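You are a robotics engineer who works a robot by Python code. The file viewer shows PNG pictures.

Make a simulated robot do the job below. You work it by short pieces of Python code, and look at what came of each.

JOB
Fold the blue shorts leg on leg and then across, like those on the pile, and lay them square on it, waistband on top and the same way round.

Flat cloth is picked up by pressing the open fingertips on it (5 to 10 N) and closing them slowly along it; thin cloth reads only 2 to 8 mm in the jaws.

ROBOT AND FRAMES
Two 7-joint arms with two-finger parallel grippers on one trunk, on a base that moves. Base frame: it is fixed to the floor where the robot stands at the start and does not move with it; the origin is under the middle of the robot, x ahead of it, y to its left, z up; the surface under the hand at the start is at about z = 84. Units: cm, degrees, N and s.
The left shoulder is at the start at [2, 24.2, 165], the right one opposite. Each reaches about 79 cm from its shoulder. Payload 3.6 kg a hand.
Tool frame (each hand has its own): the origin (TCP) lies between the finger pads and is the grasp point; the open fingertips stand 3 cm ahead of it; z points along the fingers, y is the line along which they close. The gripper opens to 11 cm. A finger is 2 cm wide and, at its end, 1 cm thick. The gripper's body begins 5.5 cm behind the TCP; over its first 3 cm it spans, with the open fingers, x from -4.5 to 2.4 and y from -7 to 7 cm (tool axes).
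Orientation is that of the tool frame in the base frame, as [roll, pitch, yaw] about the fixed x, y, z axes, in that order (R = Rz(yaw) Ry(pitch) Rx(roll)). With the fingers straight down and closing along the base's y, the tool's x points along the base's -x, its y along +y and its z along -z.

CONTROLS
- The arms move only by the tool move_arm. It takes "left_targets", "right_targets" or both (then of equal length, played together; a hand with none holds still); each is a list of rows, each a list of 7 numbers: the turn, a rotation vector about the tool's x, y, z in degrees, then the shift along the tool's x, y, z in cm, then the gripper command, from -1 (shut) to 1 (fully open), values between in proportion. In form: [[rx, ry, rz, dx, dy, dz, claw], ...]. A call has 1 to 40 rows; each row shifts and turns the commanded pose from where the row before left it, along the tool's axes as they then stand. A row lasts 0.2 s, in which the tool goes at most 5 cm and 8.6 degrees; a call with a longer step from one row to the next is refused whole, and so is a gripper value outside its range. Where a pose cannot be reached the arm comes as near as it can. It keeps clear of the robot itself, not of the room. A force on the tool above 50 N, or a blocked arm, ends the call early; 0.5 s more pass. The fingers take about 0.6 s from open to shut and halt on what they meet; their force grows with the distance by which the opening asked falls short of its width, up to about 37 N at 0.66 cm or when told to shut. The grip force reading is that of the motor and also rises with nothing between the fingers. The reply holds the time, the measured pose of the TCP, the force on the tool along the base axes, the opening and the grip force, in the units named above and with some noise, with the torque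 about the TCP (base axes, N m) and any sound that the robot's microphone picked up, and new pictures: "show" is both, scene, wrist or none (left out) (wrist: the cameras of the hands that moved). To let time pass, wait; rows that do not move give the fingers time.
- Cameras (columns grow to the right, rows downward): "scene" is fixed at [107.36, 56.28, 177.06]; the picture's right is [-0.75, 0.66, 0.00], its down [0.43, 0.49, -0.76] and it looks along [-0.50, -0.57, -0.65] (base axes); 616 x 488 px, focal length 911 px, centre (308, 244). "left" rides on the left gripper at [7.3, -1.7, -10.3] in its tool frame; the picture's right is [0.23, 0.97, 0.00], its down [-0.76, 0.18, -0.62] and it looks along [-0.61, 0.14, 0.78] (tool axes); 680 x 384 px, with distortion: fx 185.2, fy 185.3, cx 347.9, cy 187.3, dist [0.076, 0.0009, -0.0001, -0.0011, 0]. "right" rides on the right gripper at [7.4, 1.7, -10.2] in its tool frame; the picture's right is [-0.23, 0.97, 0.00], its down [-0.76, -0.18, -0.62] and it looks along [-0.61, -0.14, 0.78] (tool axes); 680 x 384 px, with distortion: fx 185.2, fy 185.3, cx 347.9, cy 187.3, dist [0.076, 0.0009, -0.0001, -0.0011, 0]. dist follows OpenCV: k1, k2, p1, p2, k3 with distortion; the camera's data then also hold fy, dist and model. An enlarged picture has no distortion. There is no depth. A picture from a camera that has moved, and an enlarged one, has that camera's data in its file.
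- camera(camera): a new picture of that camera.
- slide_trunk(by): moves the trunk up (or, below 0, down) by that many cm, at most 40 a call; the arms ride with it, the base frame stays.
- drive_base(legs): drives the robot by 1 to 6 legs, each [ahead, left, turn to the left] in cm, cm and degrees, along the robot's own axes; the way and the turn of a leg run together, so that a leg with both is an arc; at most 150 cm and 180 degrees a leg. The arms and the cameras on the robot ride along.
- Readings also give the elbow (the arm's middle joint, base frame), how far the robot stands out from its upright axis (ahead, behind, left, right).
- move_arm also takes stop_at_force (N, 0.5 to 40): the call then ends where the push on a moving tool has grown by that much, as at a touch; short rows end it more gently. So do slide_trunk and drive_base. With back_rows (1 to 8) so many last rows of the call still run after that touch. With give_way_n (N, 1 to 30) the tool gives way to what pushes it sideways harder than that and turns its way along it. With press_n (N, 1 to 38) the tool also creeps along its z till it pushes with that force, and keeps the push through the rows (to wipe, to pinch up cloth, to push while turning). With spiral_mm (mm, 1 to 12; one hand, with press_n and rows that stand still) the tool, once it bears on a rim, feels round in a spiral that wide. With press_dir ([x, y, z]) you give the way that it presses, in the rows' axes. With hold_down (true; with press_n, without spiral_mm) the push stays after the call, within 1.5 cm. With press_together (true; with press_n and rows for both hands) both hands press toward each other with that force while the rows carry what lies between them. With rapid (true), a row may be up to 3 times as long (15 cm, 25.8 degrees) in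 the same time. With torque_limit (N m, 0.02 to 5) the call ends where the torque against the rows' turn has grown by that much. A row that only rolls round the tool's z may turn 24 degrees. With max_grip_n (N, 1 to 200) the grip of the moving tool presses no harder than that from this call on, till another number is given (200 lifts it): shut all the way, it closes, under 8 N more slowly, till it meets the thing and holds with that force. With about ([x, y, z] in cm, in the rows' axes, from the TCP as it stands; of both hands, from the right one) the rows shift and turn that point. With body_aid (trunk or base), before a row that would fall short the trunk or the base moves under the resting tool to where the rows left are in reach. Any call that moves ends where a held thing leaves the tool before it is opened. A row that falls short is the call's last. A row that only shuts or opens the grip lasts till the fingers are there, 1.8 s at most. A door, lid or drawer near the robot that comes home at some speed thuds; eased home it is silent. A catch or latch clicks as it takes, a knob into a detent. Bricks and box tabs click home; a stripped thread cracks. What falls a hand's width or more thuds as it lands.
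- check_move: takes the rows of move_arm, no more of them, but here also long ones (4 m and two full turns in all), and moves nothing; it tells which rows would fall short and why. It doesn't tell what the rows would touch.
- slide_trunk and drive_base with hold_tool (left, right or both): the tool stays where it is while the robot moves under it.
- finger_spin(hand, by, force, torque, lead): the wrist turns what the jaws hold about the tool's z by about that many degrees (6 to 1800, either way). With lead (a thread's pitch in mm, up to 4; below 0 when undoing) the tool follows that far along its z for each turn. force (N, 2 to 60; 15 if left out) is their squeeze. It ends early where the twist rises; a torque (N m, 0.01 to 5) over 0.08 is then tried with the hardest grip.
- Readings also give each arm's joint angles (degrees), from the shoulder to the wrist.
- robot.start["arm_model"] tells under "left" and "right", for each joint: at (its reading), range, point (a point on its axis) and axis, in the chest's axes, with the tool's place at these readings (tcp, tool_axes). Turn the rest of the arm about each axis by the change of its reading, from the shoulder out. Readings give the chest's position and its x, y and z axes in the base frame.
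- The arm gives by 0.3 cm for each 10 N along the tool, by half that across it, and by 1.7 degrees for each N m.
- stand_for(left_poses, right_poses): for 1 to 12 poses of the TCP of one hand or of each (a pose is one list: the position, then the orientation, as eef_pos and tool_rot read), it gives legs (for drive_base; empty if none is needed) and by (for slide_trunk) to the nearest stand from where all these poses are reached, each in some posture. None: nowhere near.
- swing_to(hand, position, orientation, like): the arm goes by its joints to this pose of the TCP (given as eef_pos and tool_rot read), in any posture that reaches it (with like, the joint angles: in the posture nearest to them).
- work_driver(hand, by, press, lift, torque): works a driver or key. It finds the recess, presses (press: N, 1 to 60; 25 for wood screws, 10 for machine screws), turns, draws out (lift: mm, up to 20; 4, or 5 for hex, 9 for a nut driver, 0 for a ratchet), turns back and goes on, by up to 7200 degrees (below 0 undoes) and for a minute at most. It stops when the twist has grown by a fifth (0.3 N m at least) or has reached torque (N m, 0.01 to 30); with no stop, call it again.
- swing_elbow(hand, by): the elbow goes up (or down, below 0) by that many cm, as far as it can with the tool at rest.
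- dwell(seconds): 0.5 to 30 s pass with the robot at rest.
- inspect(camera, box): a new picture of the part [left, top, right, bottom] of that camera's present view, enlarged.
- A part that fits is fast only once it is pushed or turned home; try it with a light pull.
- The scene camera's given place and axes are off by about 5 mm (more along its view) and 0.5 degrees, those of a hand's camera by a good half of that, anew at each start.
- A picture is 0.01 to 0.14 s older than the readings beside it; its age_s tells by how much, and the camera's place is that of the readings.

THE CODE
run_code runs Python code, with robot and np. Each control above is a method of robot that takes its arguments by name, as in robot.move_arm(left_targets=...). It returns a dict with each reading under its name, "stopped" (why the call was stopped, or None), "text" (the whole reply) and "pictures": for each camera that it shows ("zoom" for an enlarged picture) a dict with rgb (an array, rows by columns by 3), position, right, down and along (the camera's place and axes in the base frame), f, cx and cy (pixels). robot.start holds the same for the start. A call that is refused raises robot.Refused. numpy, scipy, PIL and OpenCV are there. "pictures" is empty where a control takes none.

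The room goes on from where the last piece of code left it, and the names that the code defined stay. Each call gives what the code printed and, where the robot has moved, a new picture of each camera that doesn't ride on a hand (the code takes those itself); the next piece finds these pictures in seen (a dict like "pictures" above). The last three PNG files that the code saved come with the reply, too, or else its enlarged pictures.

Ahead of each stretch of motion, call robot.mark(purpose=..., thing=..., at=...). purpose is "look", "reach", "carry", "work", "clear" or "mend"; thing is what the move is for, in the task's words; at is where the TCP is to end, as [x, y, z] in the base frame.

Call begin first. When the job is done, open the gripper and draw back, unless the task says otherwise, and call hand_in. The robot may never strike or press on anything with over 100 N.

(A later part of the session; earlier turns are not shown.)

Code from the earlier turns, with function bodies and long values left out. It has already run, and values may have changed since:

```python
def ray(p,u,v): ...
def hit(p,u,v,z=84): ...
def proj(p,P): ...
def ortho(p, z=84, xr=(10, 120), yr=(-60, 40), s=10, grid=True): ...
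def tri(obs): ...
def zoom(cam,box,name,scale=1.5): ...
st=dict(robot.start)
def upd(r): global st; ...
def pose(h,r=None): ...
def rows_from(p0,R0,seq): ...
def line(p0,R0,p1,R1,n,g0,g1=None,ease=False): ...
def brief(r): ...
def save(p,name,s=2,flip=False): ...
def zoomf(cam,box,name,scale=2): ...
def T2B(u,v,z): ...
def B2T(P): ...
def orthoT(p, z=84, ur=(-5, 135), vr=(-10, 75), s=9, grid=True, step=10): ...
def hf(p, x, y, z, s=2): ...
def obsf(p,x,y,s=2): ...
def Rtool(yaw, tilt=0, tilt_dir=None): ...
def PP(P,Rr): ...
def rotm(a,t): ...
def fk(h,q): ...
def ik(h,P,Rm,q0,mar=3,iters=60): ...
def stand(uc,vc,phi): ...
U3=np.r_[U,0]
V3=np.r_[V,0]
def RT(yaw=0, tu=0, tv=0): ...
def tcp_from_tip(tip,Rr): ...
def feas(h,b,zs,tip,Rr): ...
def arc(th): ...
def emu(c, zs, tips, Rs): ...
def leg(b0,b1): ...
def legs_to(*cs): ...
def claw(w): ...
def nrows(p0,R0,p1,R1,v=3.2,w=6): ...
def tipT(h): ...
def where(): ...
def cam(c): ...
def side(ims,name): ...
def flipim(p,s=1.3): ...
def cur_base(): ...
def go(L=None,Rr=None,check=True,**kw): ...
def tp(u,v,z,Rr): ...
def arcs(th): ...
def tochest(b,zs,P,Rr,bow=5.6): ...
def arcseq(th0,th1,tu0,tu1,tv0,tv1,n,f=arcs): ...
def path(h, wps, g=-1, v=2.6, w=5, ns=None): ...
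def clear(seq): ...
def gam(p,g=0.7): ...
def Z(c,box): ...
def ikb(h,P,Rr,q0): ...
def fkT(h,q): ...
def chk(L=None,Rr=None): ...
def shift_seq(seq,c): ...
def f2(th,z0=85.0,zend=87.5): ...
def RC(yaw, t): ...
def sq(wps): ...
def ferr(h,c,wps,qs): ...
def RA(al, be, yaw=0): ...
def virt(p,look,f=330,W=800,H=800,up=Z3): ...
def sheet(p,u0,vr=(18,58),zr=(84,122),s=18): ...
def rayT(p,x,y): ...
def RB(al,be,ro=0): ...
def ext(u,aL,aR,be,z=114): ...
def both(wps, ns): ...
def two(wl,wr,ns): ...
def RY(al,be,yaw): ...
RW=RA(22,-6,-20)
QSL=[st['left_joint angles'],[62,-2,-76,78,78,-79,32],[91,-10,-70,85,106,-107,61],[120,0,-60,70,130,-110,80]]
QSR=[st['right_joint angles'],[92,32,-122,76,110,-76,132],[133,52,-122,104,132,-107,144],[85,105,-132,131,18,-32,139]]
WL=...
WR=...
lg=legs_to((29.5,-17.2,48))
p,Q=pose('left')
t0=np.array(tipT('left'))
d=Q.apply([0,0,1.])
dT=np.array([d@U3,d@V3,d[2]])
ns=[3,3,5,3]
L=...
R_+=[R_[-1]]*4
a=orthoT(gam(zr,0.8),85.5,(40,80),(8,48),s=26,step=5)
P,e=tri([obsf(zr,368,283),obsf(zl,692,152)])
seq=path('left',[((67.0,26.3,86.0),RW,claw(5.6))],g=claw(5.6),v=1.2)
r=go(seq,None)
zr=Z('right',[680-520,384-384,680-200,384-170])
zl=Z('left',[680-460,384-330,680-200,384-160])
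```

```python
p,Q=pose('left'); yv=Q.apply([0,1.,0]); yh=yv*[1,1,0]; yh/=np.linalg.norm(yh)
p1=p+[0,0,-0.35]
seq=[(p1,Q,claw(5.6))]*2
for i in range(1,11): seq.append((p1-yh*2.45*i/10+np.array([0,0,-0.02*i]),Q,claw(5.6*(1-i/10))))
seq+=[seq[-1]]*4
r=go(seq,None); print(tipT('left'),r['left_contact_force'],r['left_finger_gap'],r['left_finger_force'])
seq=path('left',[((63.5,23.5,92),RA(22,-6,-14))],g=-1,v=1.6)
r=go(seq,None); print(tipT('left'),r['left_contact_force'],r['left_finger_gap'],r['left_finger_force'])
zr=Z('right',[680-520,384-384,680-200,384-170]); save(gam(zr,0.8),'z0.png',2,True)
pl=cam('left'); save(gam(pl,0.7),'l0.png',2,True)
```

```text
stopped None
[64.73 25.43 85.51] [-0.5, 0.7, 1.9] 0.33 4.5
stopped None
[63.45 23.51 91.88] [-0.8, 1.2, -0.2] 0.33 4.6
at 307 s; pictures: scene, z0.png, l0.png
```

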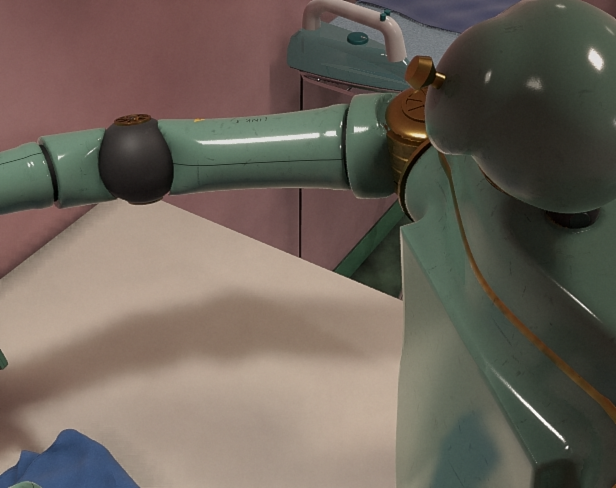

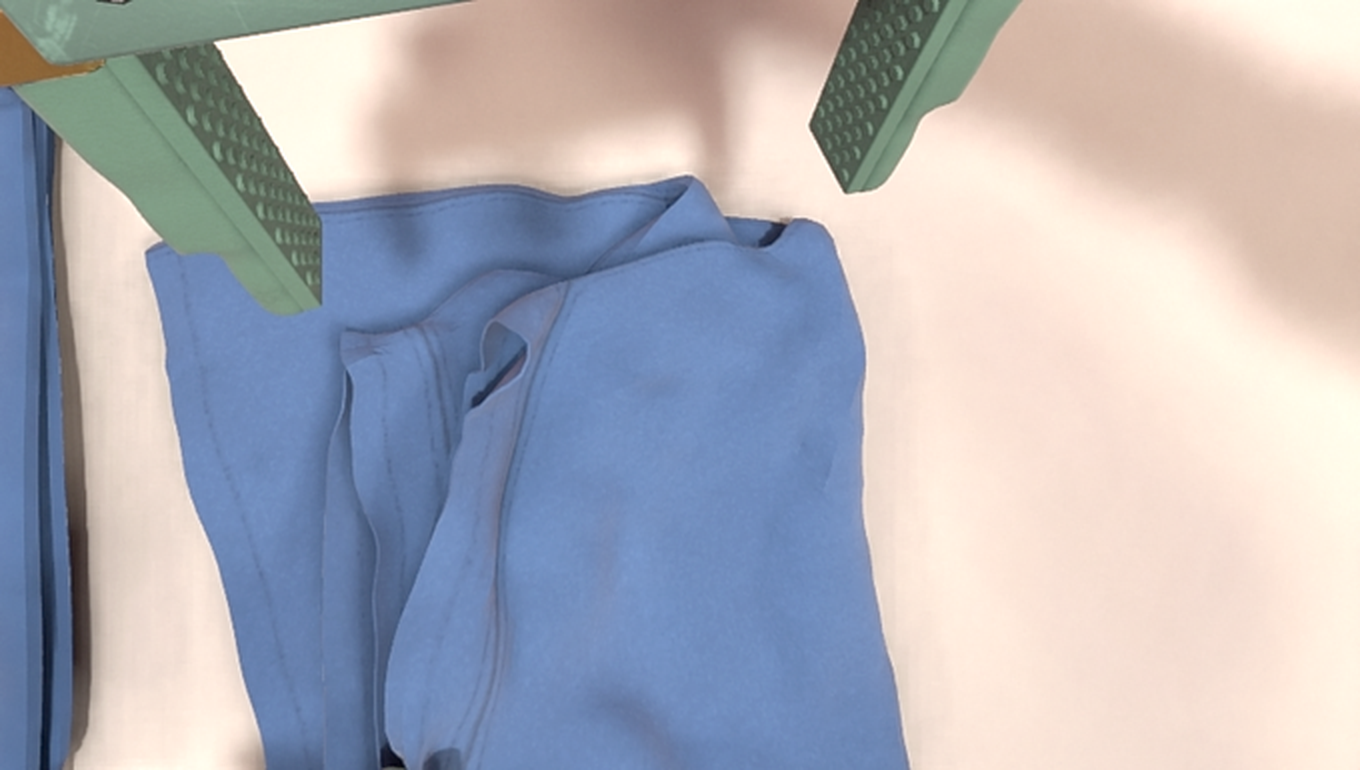

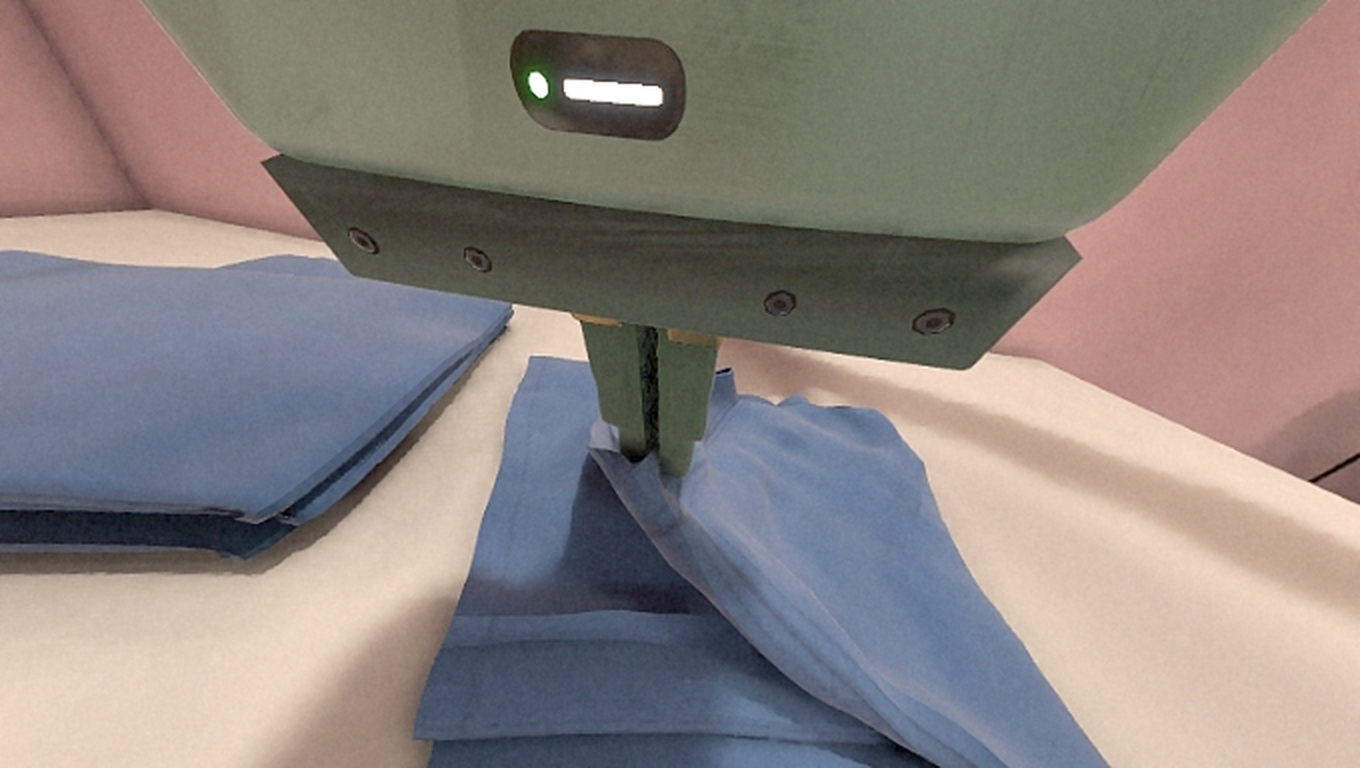

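```python
zl=Z('left',[680-400,384-300,680-260,384-180]); save(gam(zl,0.6),'z1.png',2,True)
pr=cam('right'); save(gam(pr,0.7),'r0.png',2,True)
```

```text
at 307 s; pictures: z1.png, r0.png
```

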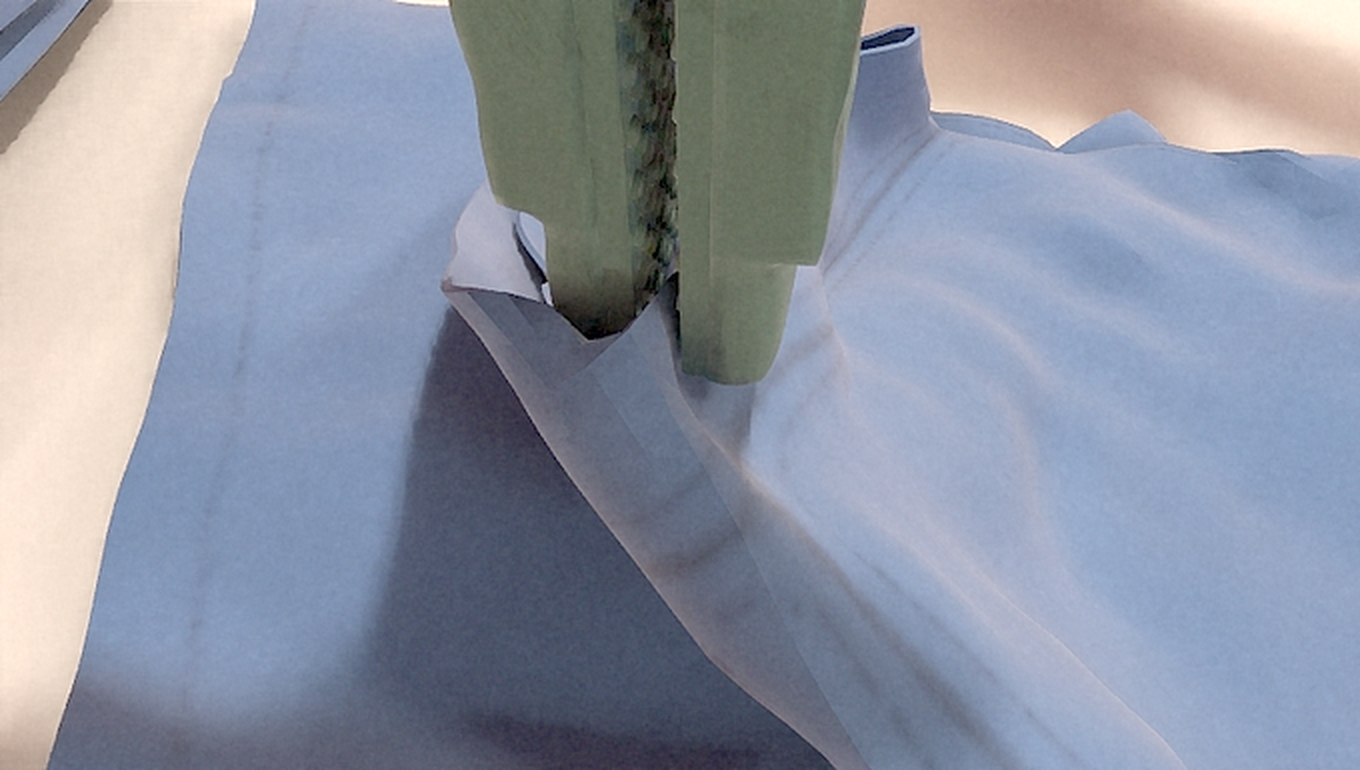

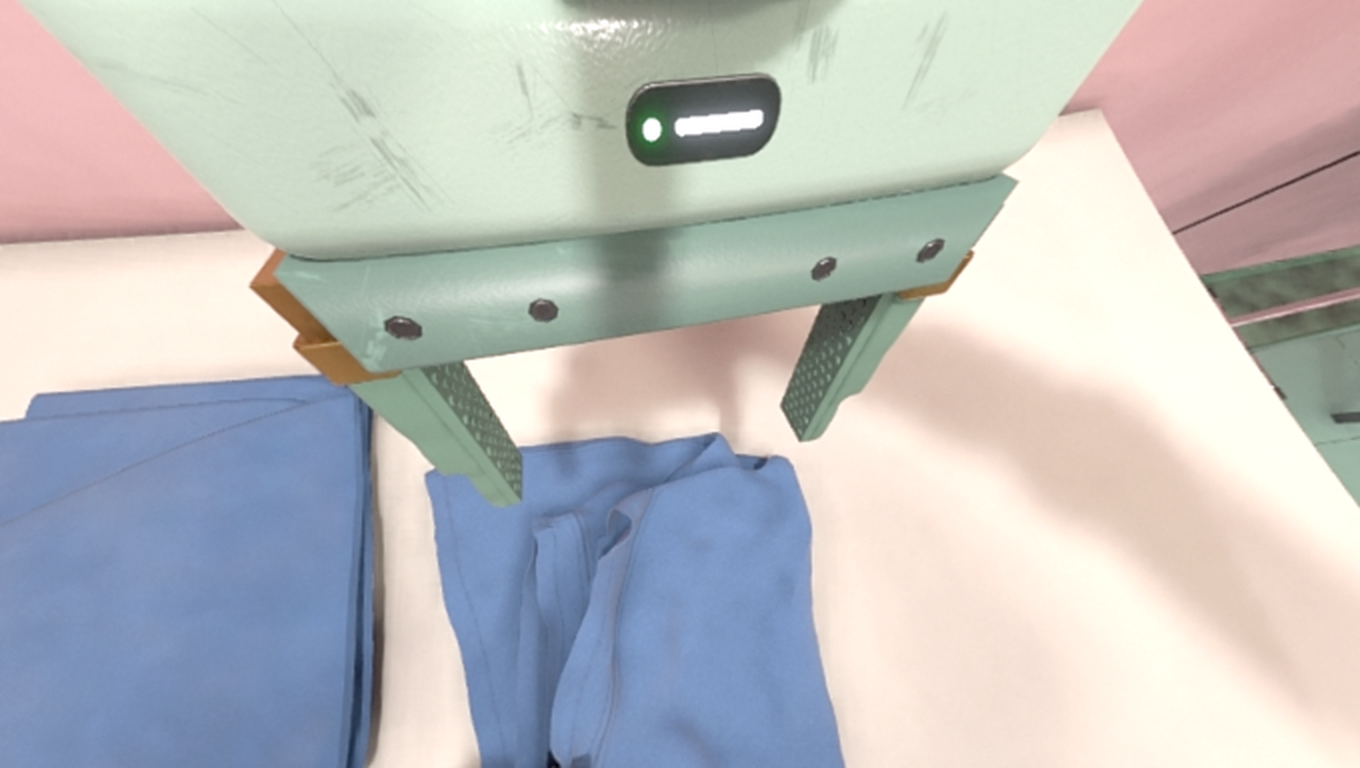

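```python
seq=path('left',[((58,21,99),RA(22,-6,-6)),((54,19.5,102.5),RA(22,-4,0))],g=-1,v=1.8)
r=go(seq,None); print(tipT('left'),r['left_contact_force'],r['left_finger_gap'],r['left_finger_force'])
zr=Z('right',[680-470,384-384,680-220,384-190]); save(gam(zr,0.8),'z0.png',2,True)
pl=cam('left'); save(gam(pl,0.7),'l0.png',2,True)
zs=Z('scene',[0,300,240,488]); save(gam(zs,0.7),'zs.png',1.5)
```

```text
stopped None
[ 54.12  19.47 102.62] [-1.2, 1.3, -0.5] 0.33 4.3
at 310 s; pictures: scene, z0.png, l0.png, zs.png
```

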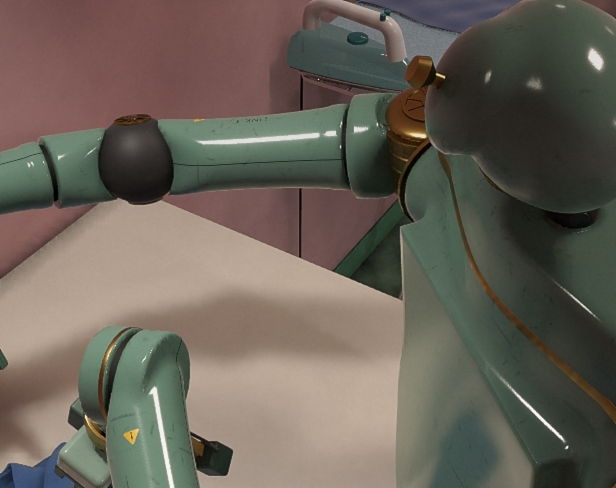

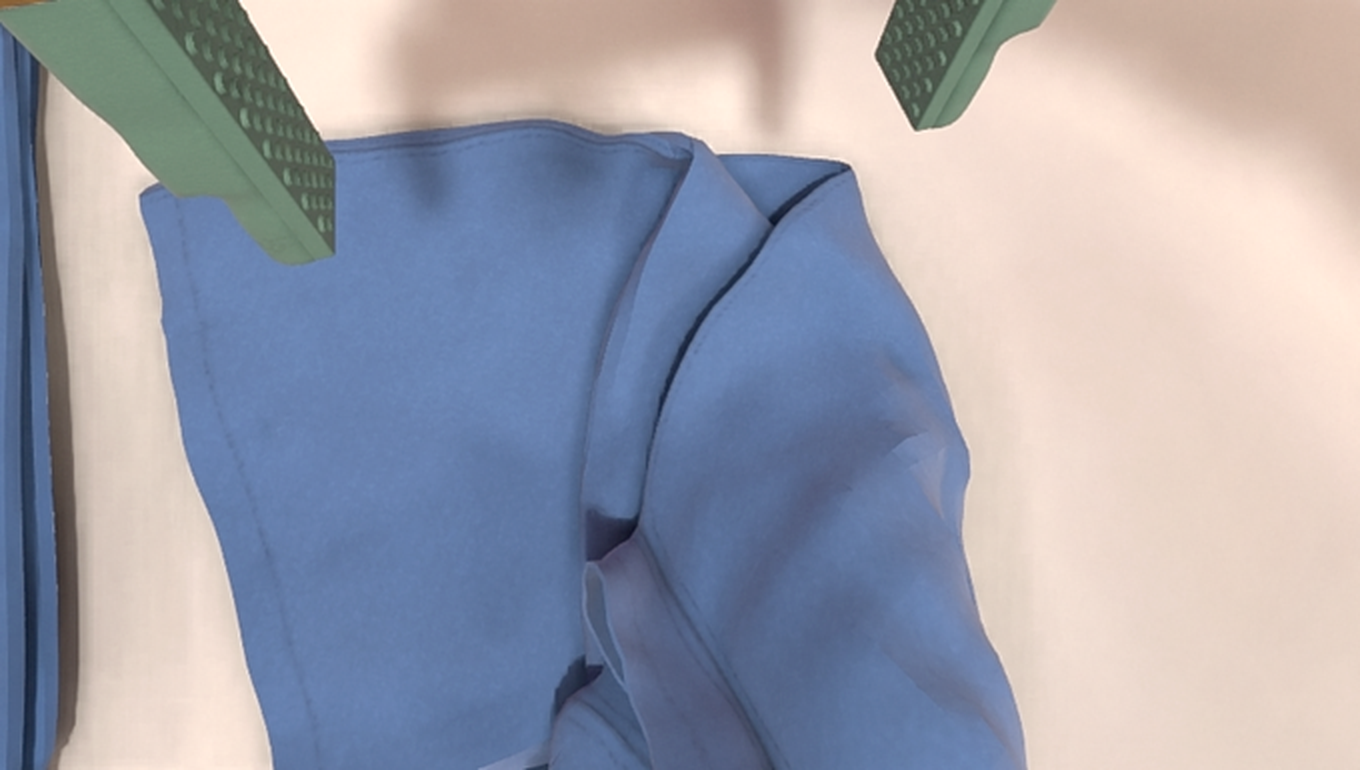

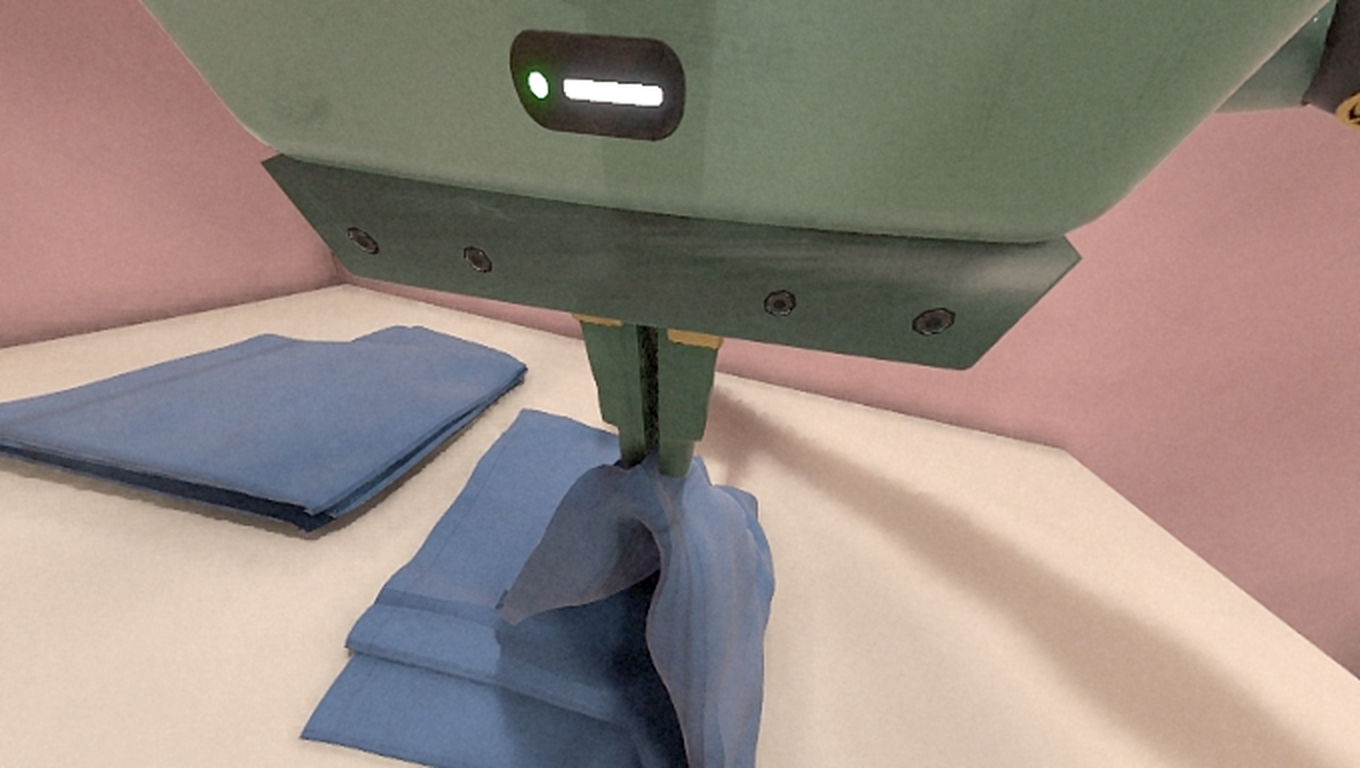

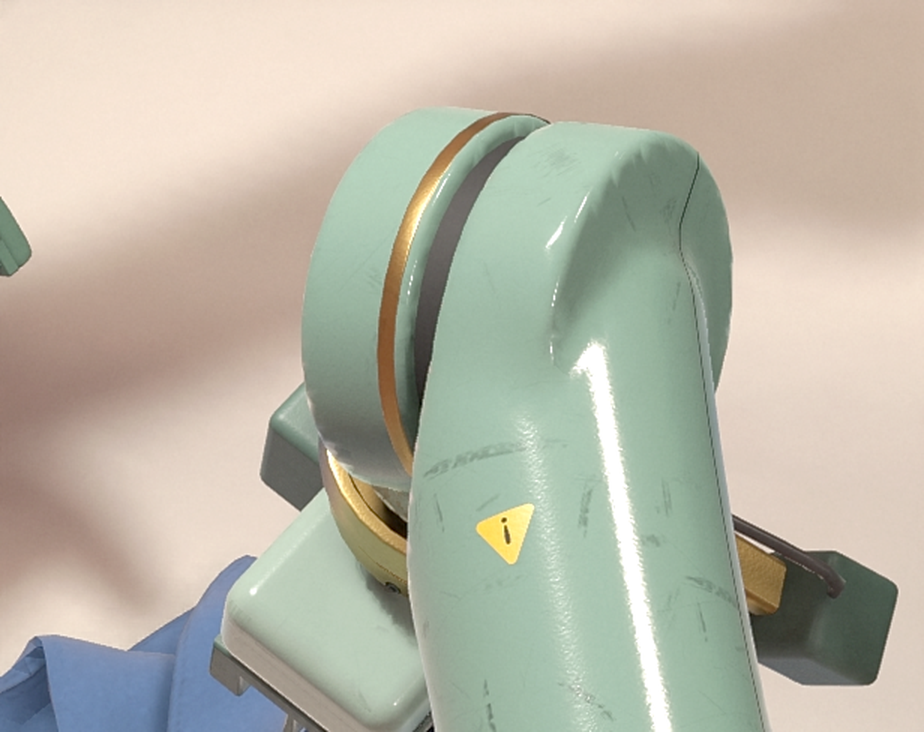

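```python
print([np.round(hf(pl,505,620,zz),1) for zz in (85,87,89,91)])
robot.mark(purpose='mend',thing='blue shorts',at=list(map(float,tp(61,24,88,RA(-25,10)))))
seq=path('right',[((64,33,101),RT(-35,8,-12),1)],g=1,v=2.5,w=7)
print(len(seq),chk(None,seq)[:300])
r=go(None,seq); where()
pr=cam('right'); save(gam(pr,0.7),'r0.png',2,True)
```

```text
[array([62.2, 20.3, 85. ]), array([61.6, 19.3, 87. ]), array([60.9, 18.4, 89. ]), array([60.2, 17.5, 91. ])]
9 every row is in reach
stopped None
stand [ 29.55 -17.18] phi 48.1 tips [ 54.09  19.47 102.62] [ 64.03  33.   101.06]
at 312 s; pictures: scene, r0.png
```

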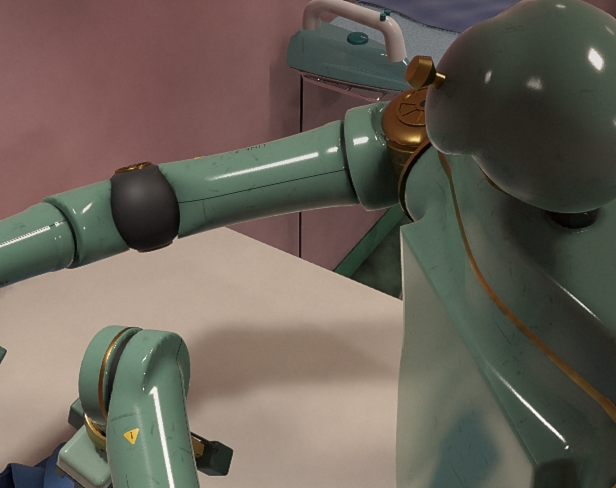

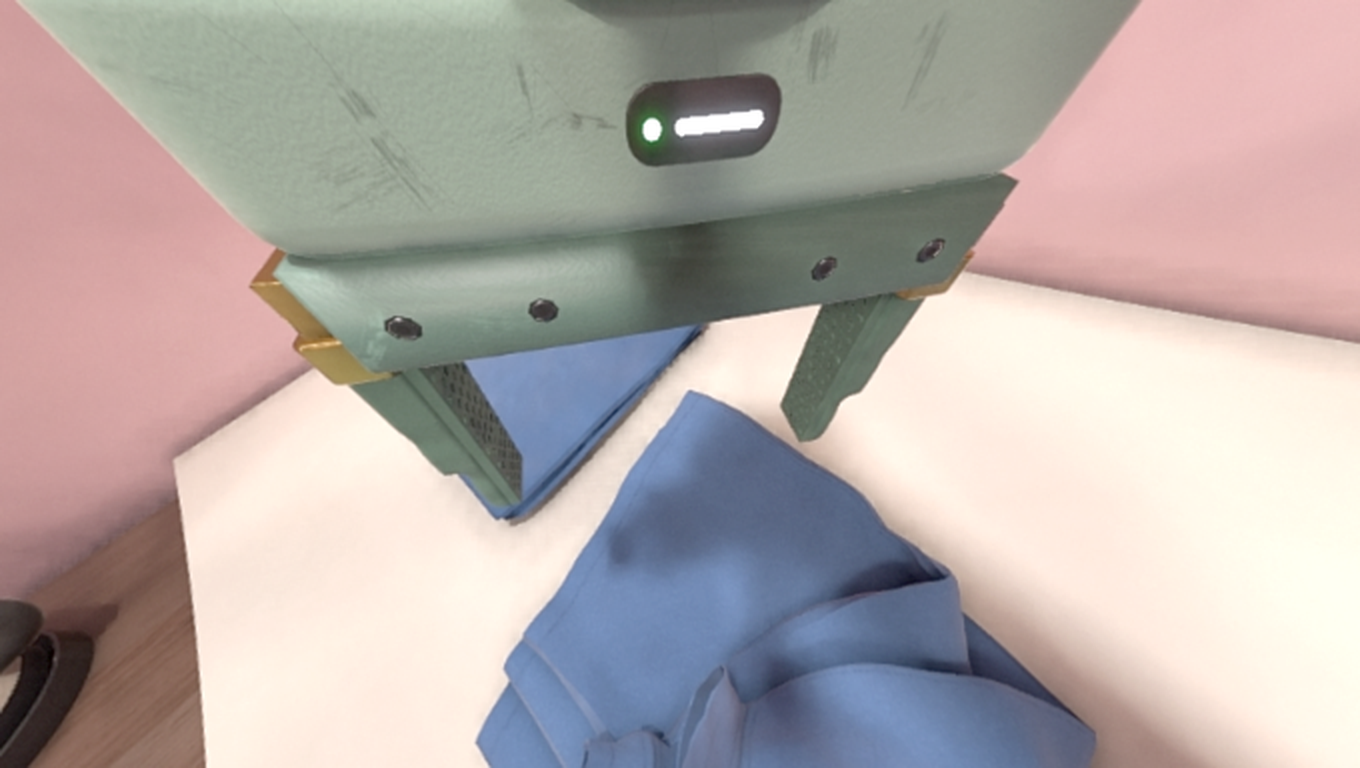

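```python
zr=Z('right',[680-440,0,680-250,384-300]); save(gam(zr,0.7),'z0.png',2,True)
zl=Z('left',[680-400,384-360,680-220,384-220]); save(gam(zl,0.6),'z1.png',2,True)
for q_ in ((588,740),(605,733),(650,732),(668,745),(722,667)):
    P,e=tri([obsf(pr,*q_),obsf(pl,505,620)]); print(q_,B2T(P),e)
```

```text
(588, 740) [62.84 19.97 85.61] [0.77, 0.77]
(605, 733) [62.84 20.45 84.54] [0.42, 0.42]
(650, 732) [62.26 21.53 82.5 ] [0.81, 0.81]
(668, 745) [61.61 21.69 82.6 ] [1.45, 1.45]
(722, 667) [62.97 25.7  75.23] [2.69, 2.69]
at 312 s; pictures: z0.png, z1.png
```

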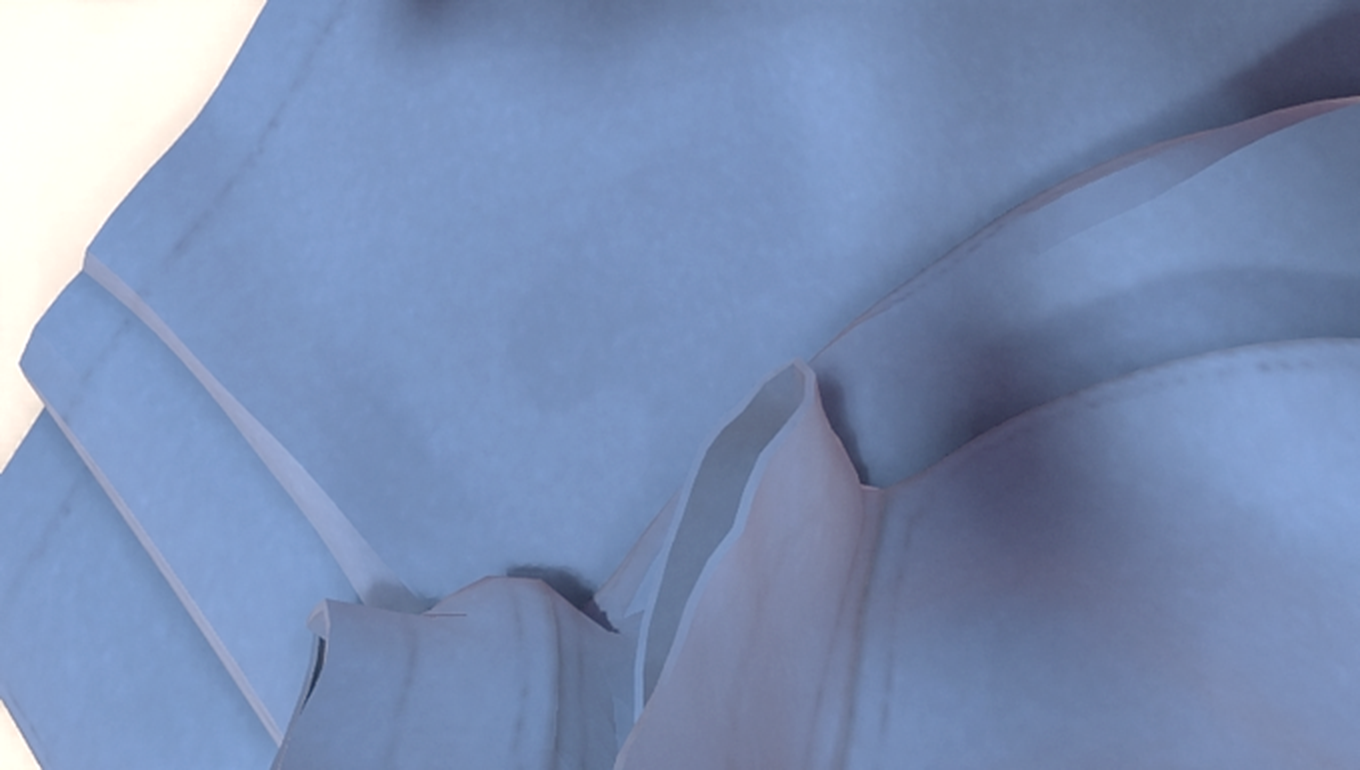

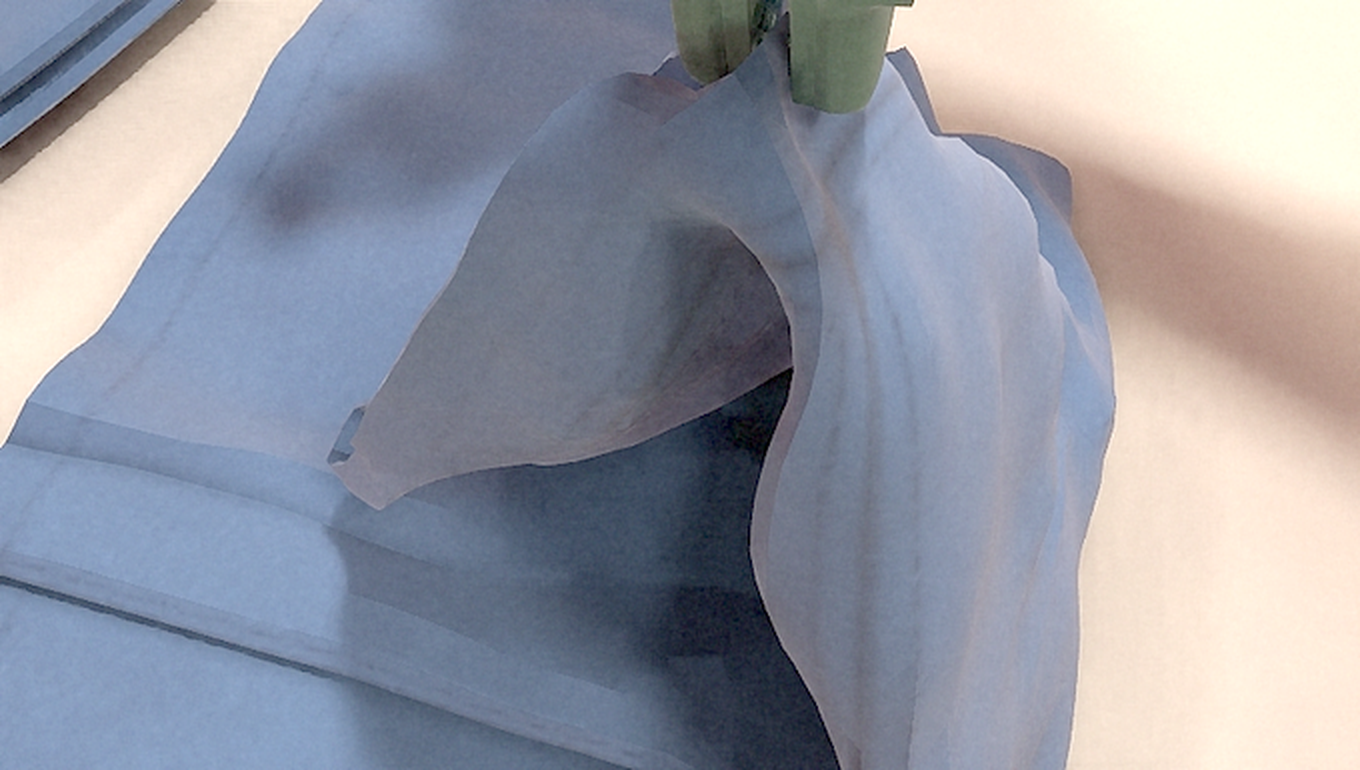

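```python
P,e=tri([obsf(zr,800,362),obsf(zl,905,48)]); print('A end',B2T(P),e)
P,e=tri([obsf(zr,325,603),obsf(zl,380,508)]); print('B end',B2T(P),e)
robot.mark(purpose='mend',thing='blue shorts',at=list(map(float,tp(60,7,93,RA(22,-15,0)))))
L=path('left',[((57,12,99.5),RA(22,-10,0)),((60.5,7,93),RA(22,-15,0))],g=-1,ns=[5,5])
R_=path('right',[((64,27,100),RT(-60,5,-12),claw(8))],g=1,ns=[10])
r=go(L,R_); where(); print(r['left_finger_gap'])
pr=cam('right'); save(gam(pr,0.7),'r0.png',2,True)
pl=cam('left'); save(gam(pl,0.7),'l0.png',2,True)
```

```text
A end [55.46 28.38 96.34] [3.2, 3.2]
B end [62.55 20.04 85.63] [1.05, 1.05]
stopped None
stand [ 29.55 -17.22] phi 48.1 tips [60.44  6.95 92.96] [ 64.06  26.97 100.01]
0.33
at 315 s; pictures: scene, r0.png, l0.png
```

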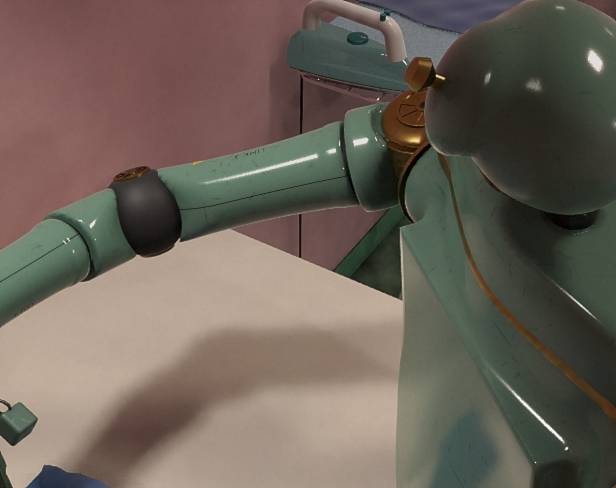

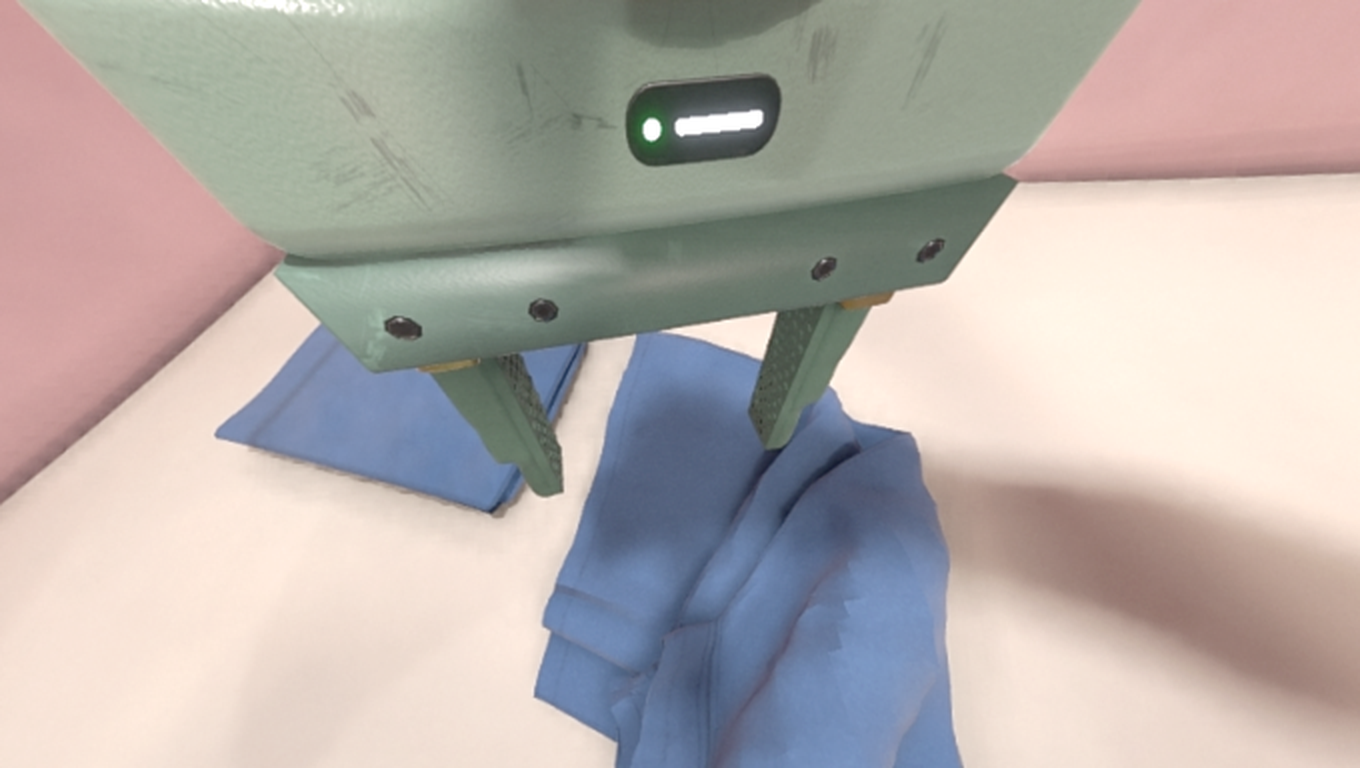

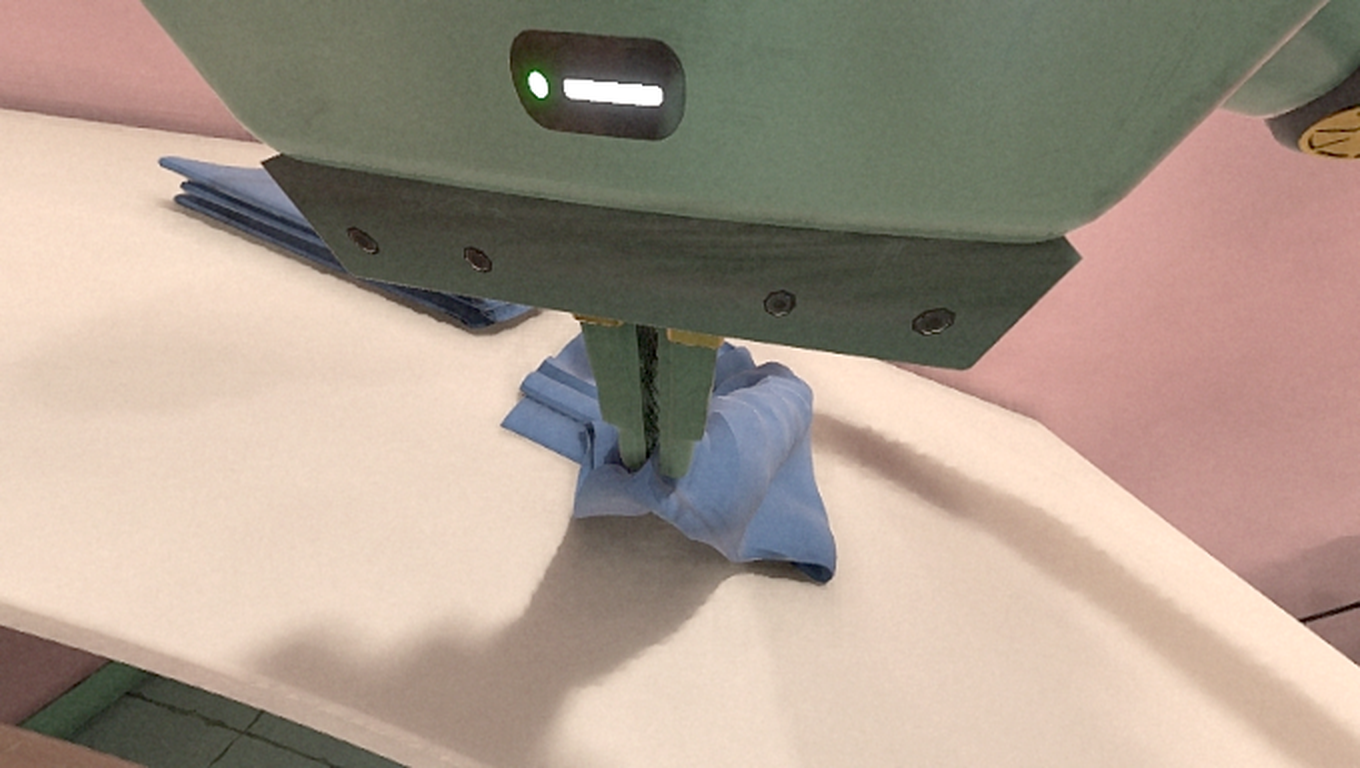

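```python
zr=Z('right',[680-410,0,680-260,384-285]); save(gam(zr,0.7),'z0.png',2,True)
a=orthoT(gam(pr,0.8),86,(42,78),(8,46),s=26,step=5); a.save('o.png')
zl=Z('left',[680-400,384-280,680-240,384-170]); save(gam(zl,0.6),'z1.png',2,True)
```

```text
at 315 s; pictures: z0.png, o.png, z1.png
```

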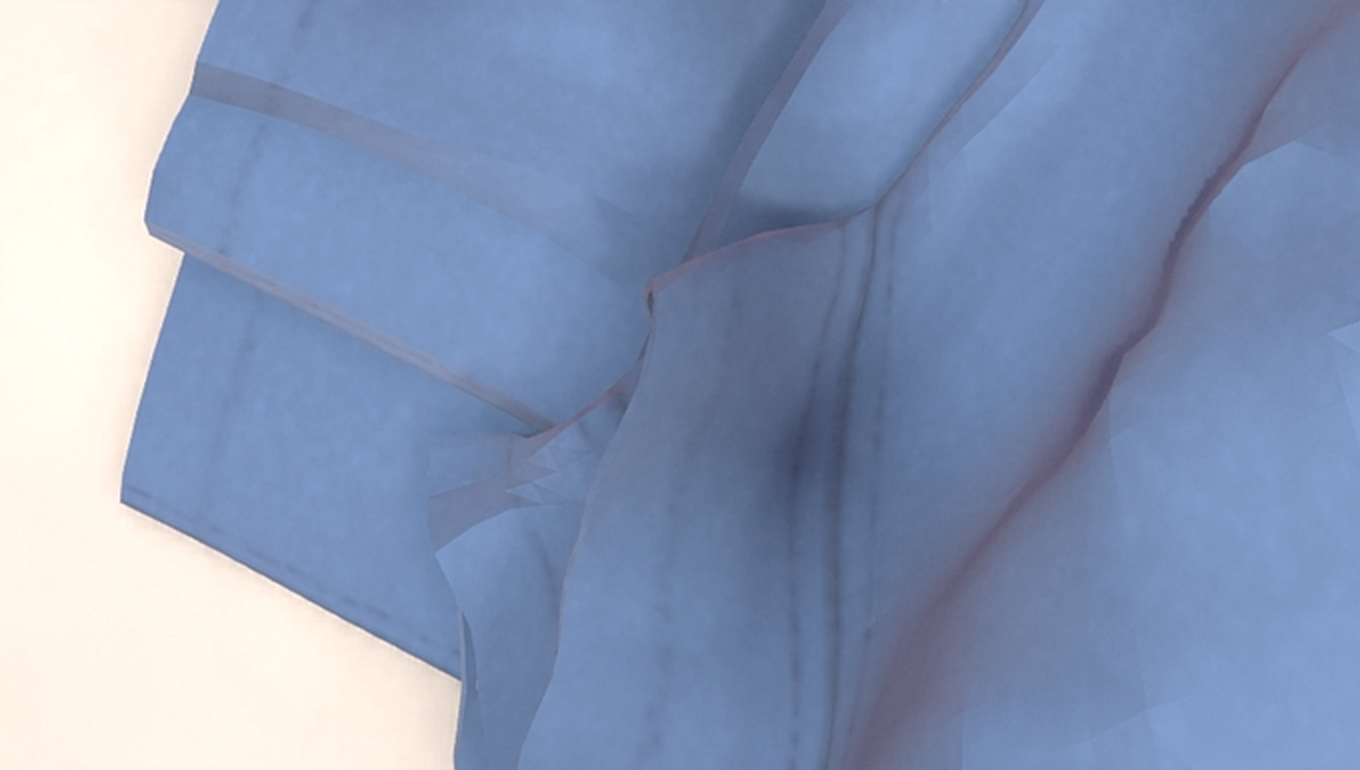

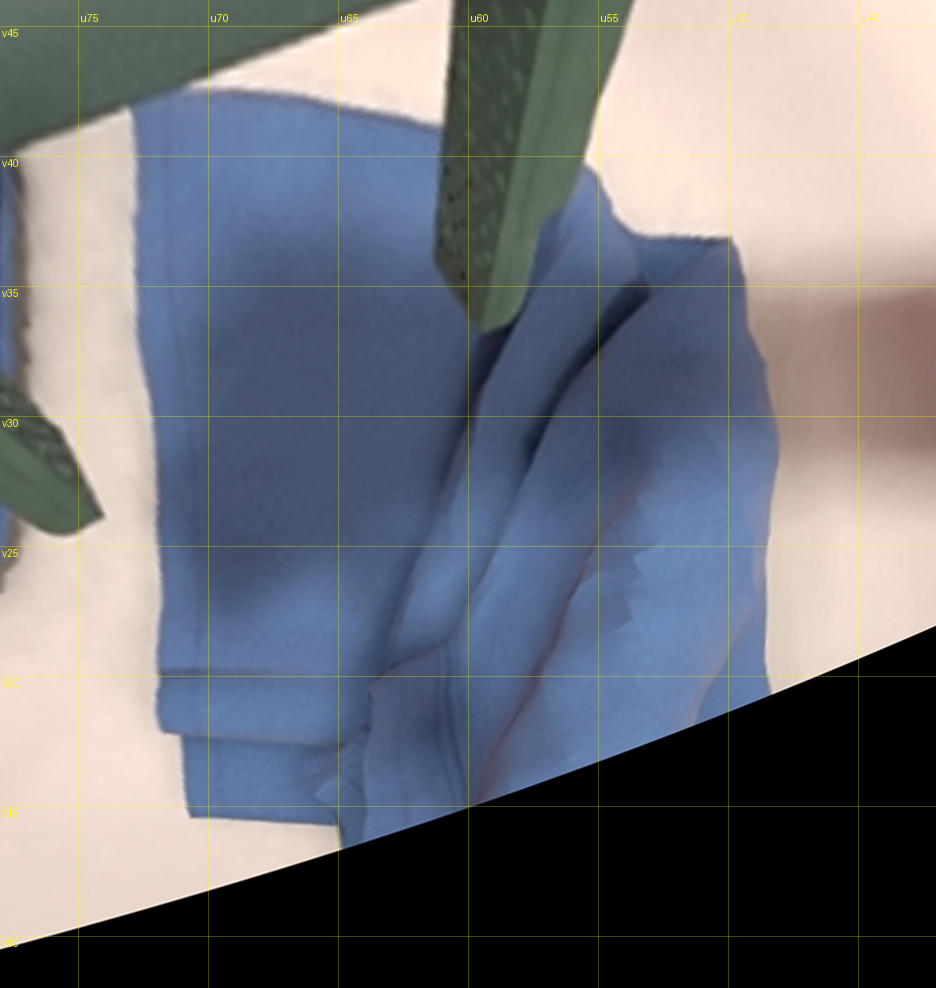

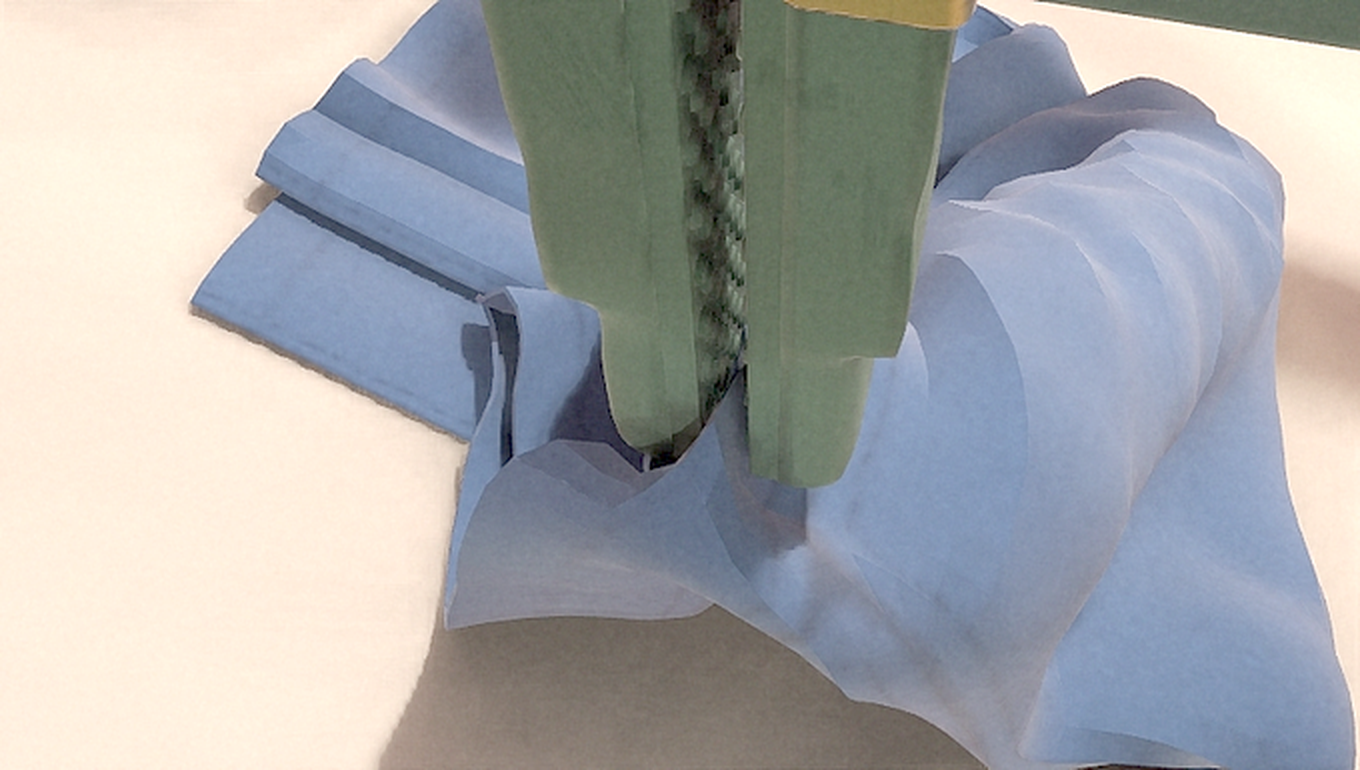

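```python
RG=RA(-10,-5)
robot.mark(purpose='mend',thing='blue shorts',at=list(map(float,tp(63,13,85,RG))))
L=path('left',[((62.3,3.3,92.3),RA(28,-15,0))],g=-1,ns=[7])
R_=path('right',[((64,16,94),RA(-16,-3),claw(6.5))],g=claw(8),ns=[7])
r=go(L,R_); where(); print(r and r['left_finger_gap'])
pr=cam('right'); save(gam(pr,0.7),'r0.png',2,True)
a=orthoT(gam(pr,0.8),85.5,(50,76),(2,30),s=32,step=2); a.save('o.png')
zl=Z('left',[680-400,384-280,680-240,384-170]); save(gam(zl,0.6),'z1.png',2,True)
```

```text
stopped None
stand [ 29.55 -17.23] phi 48.1 tips [62.31  3.35 92.37] [63.96 15.93 93.99]
0.33
at 317 s; pictures: scene, r0.png, o.png, z1.png
```

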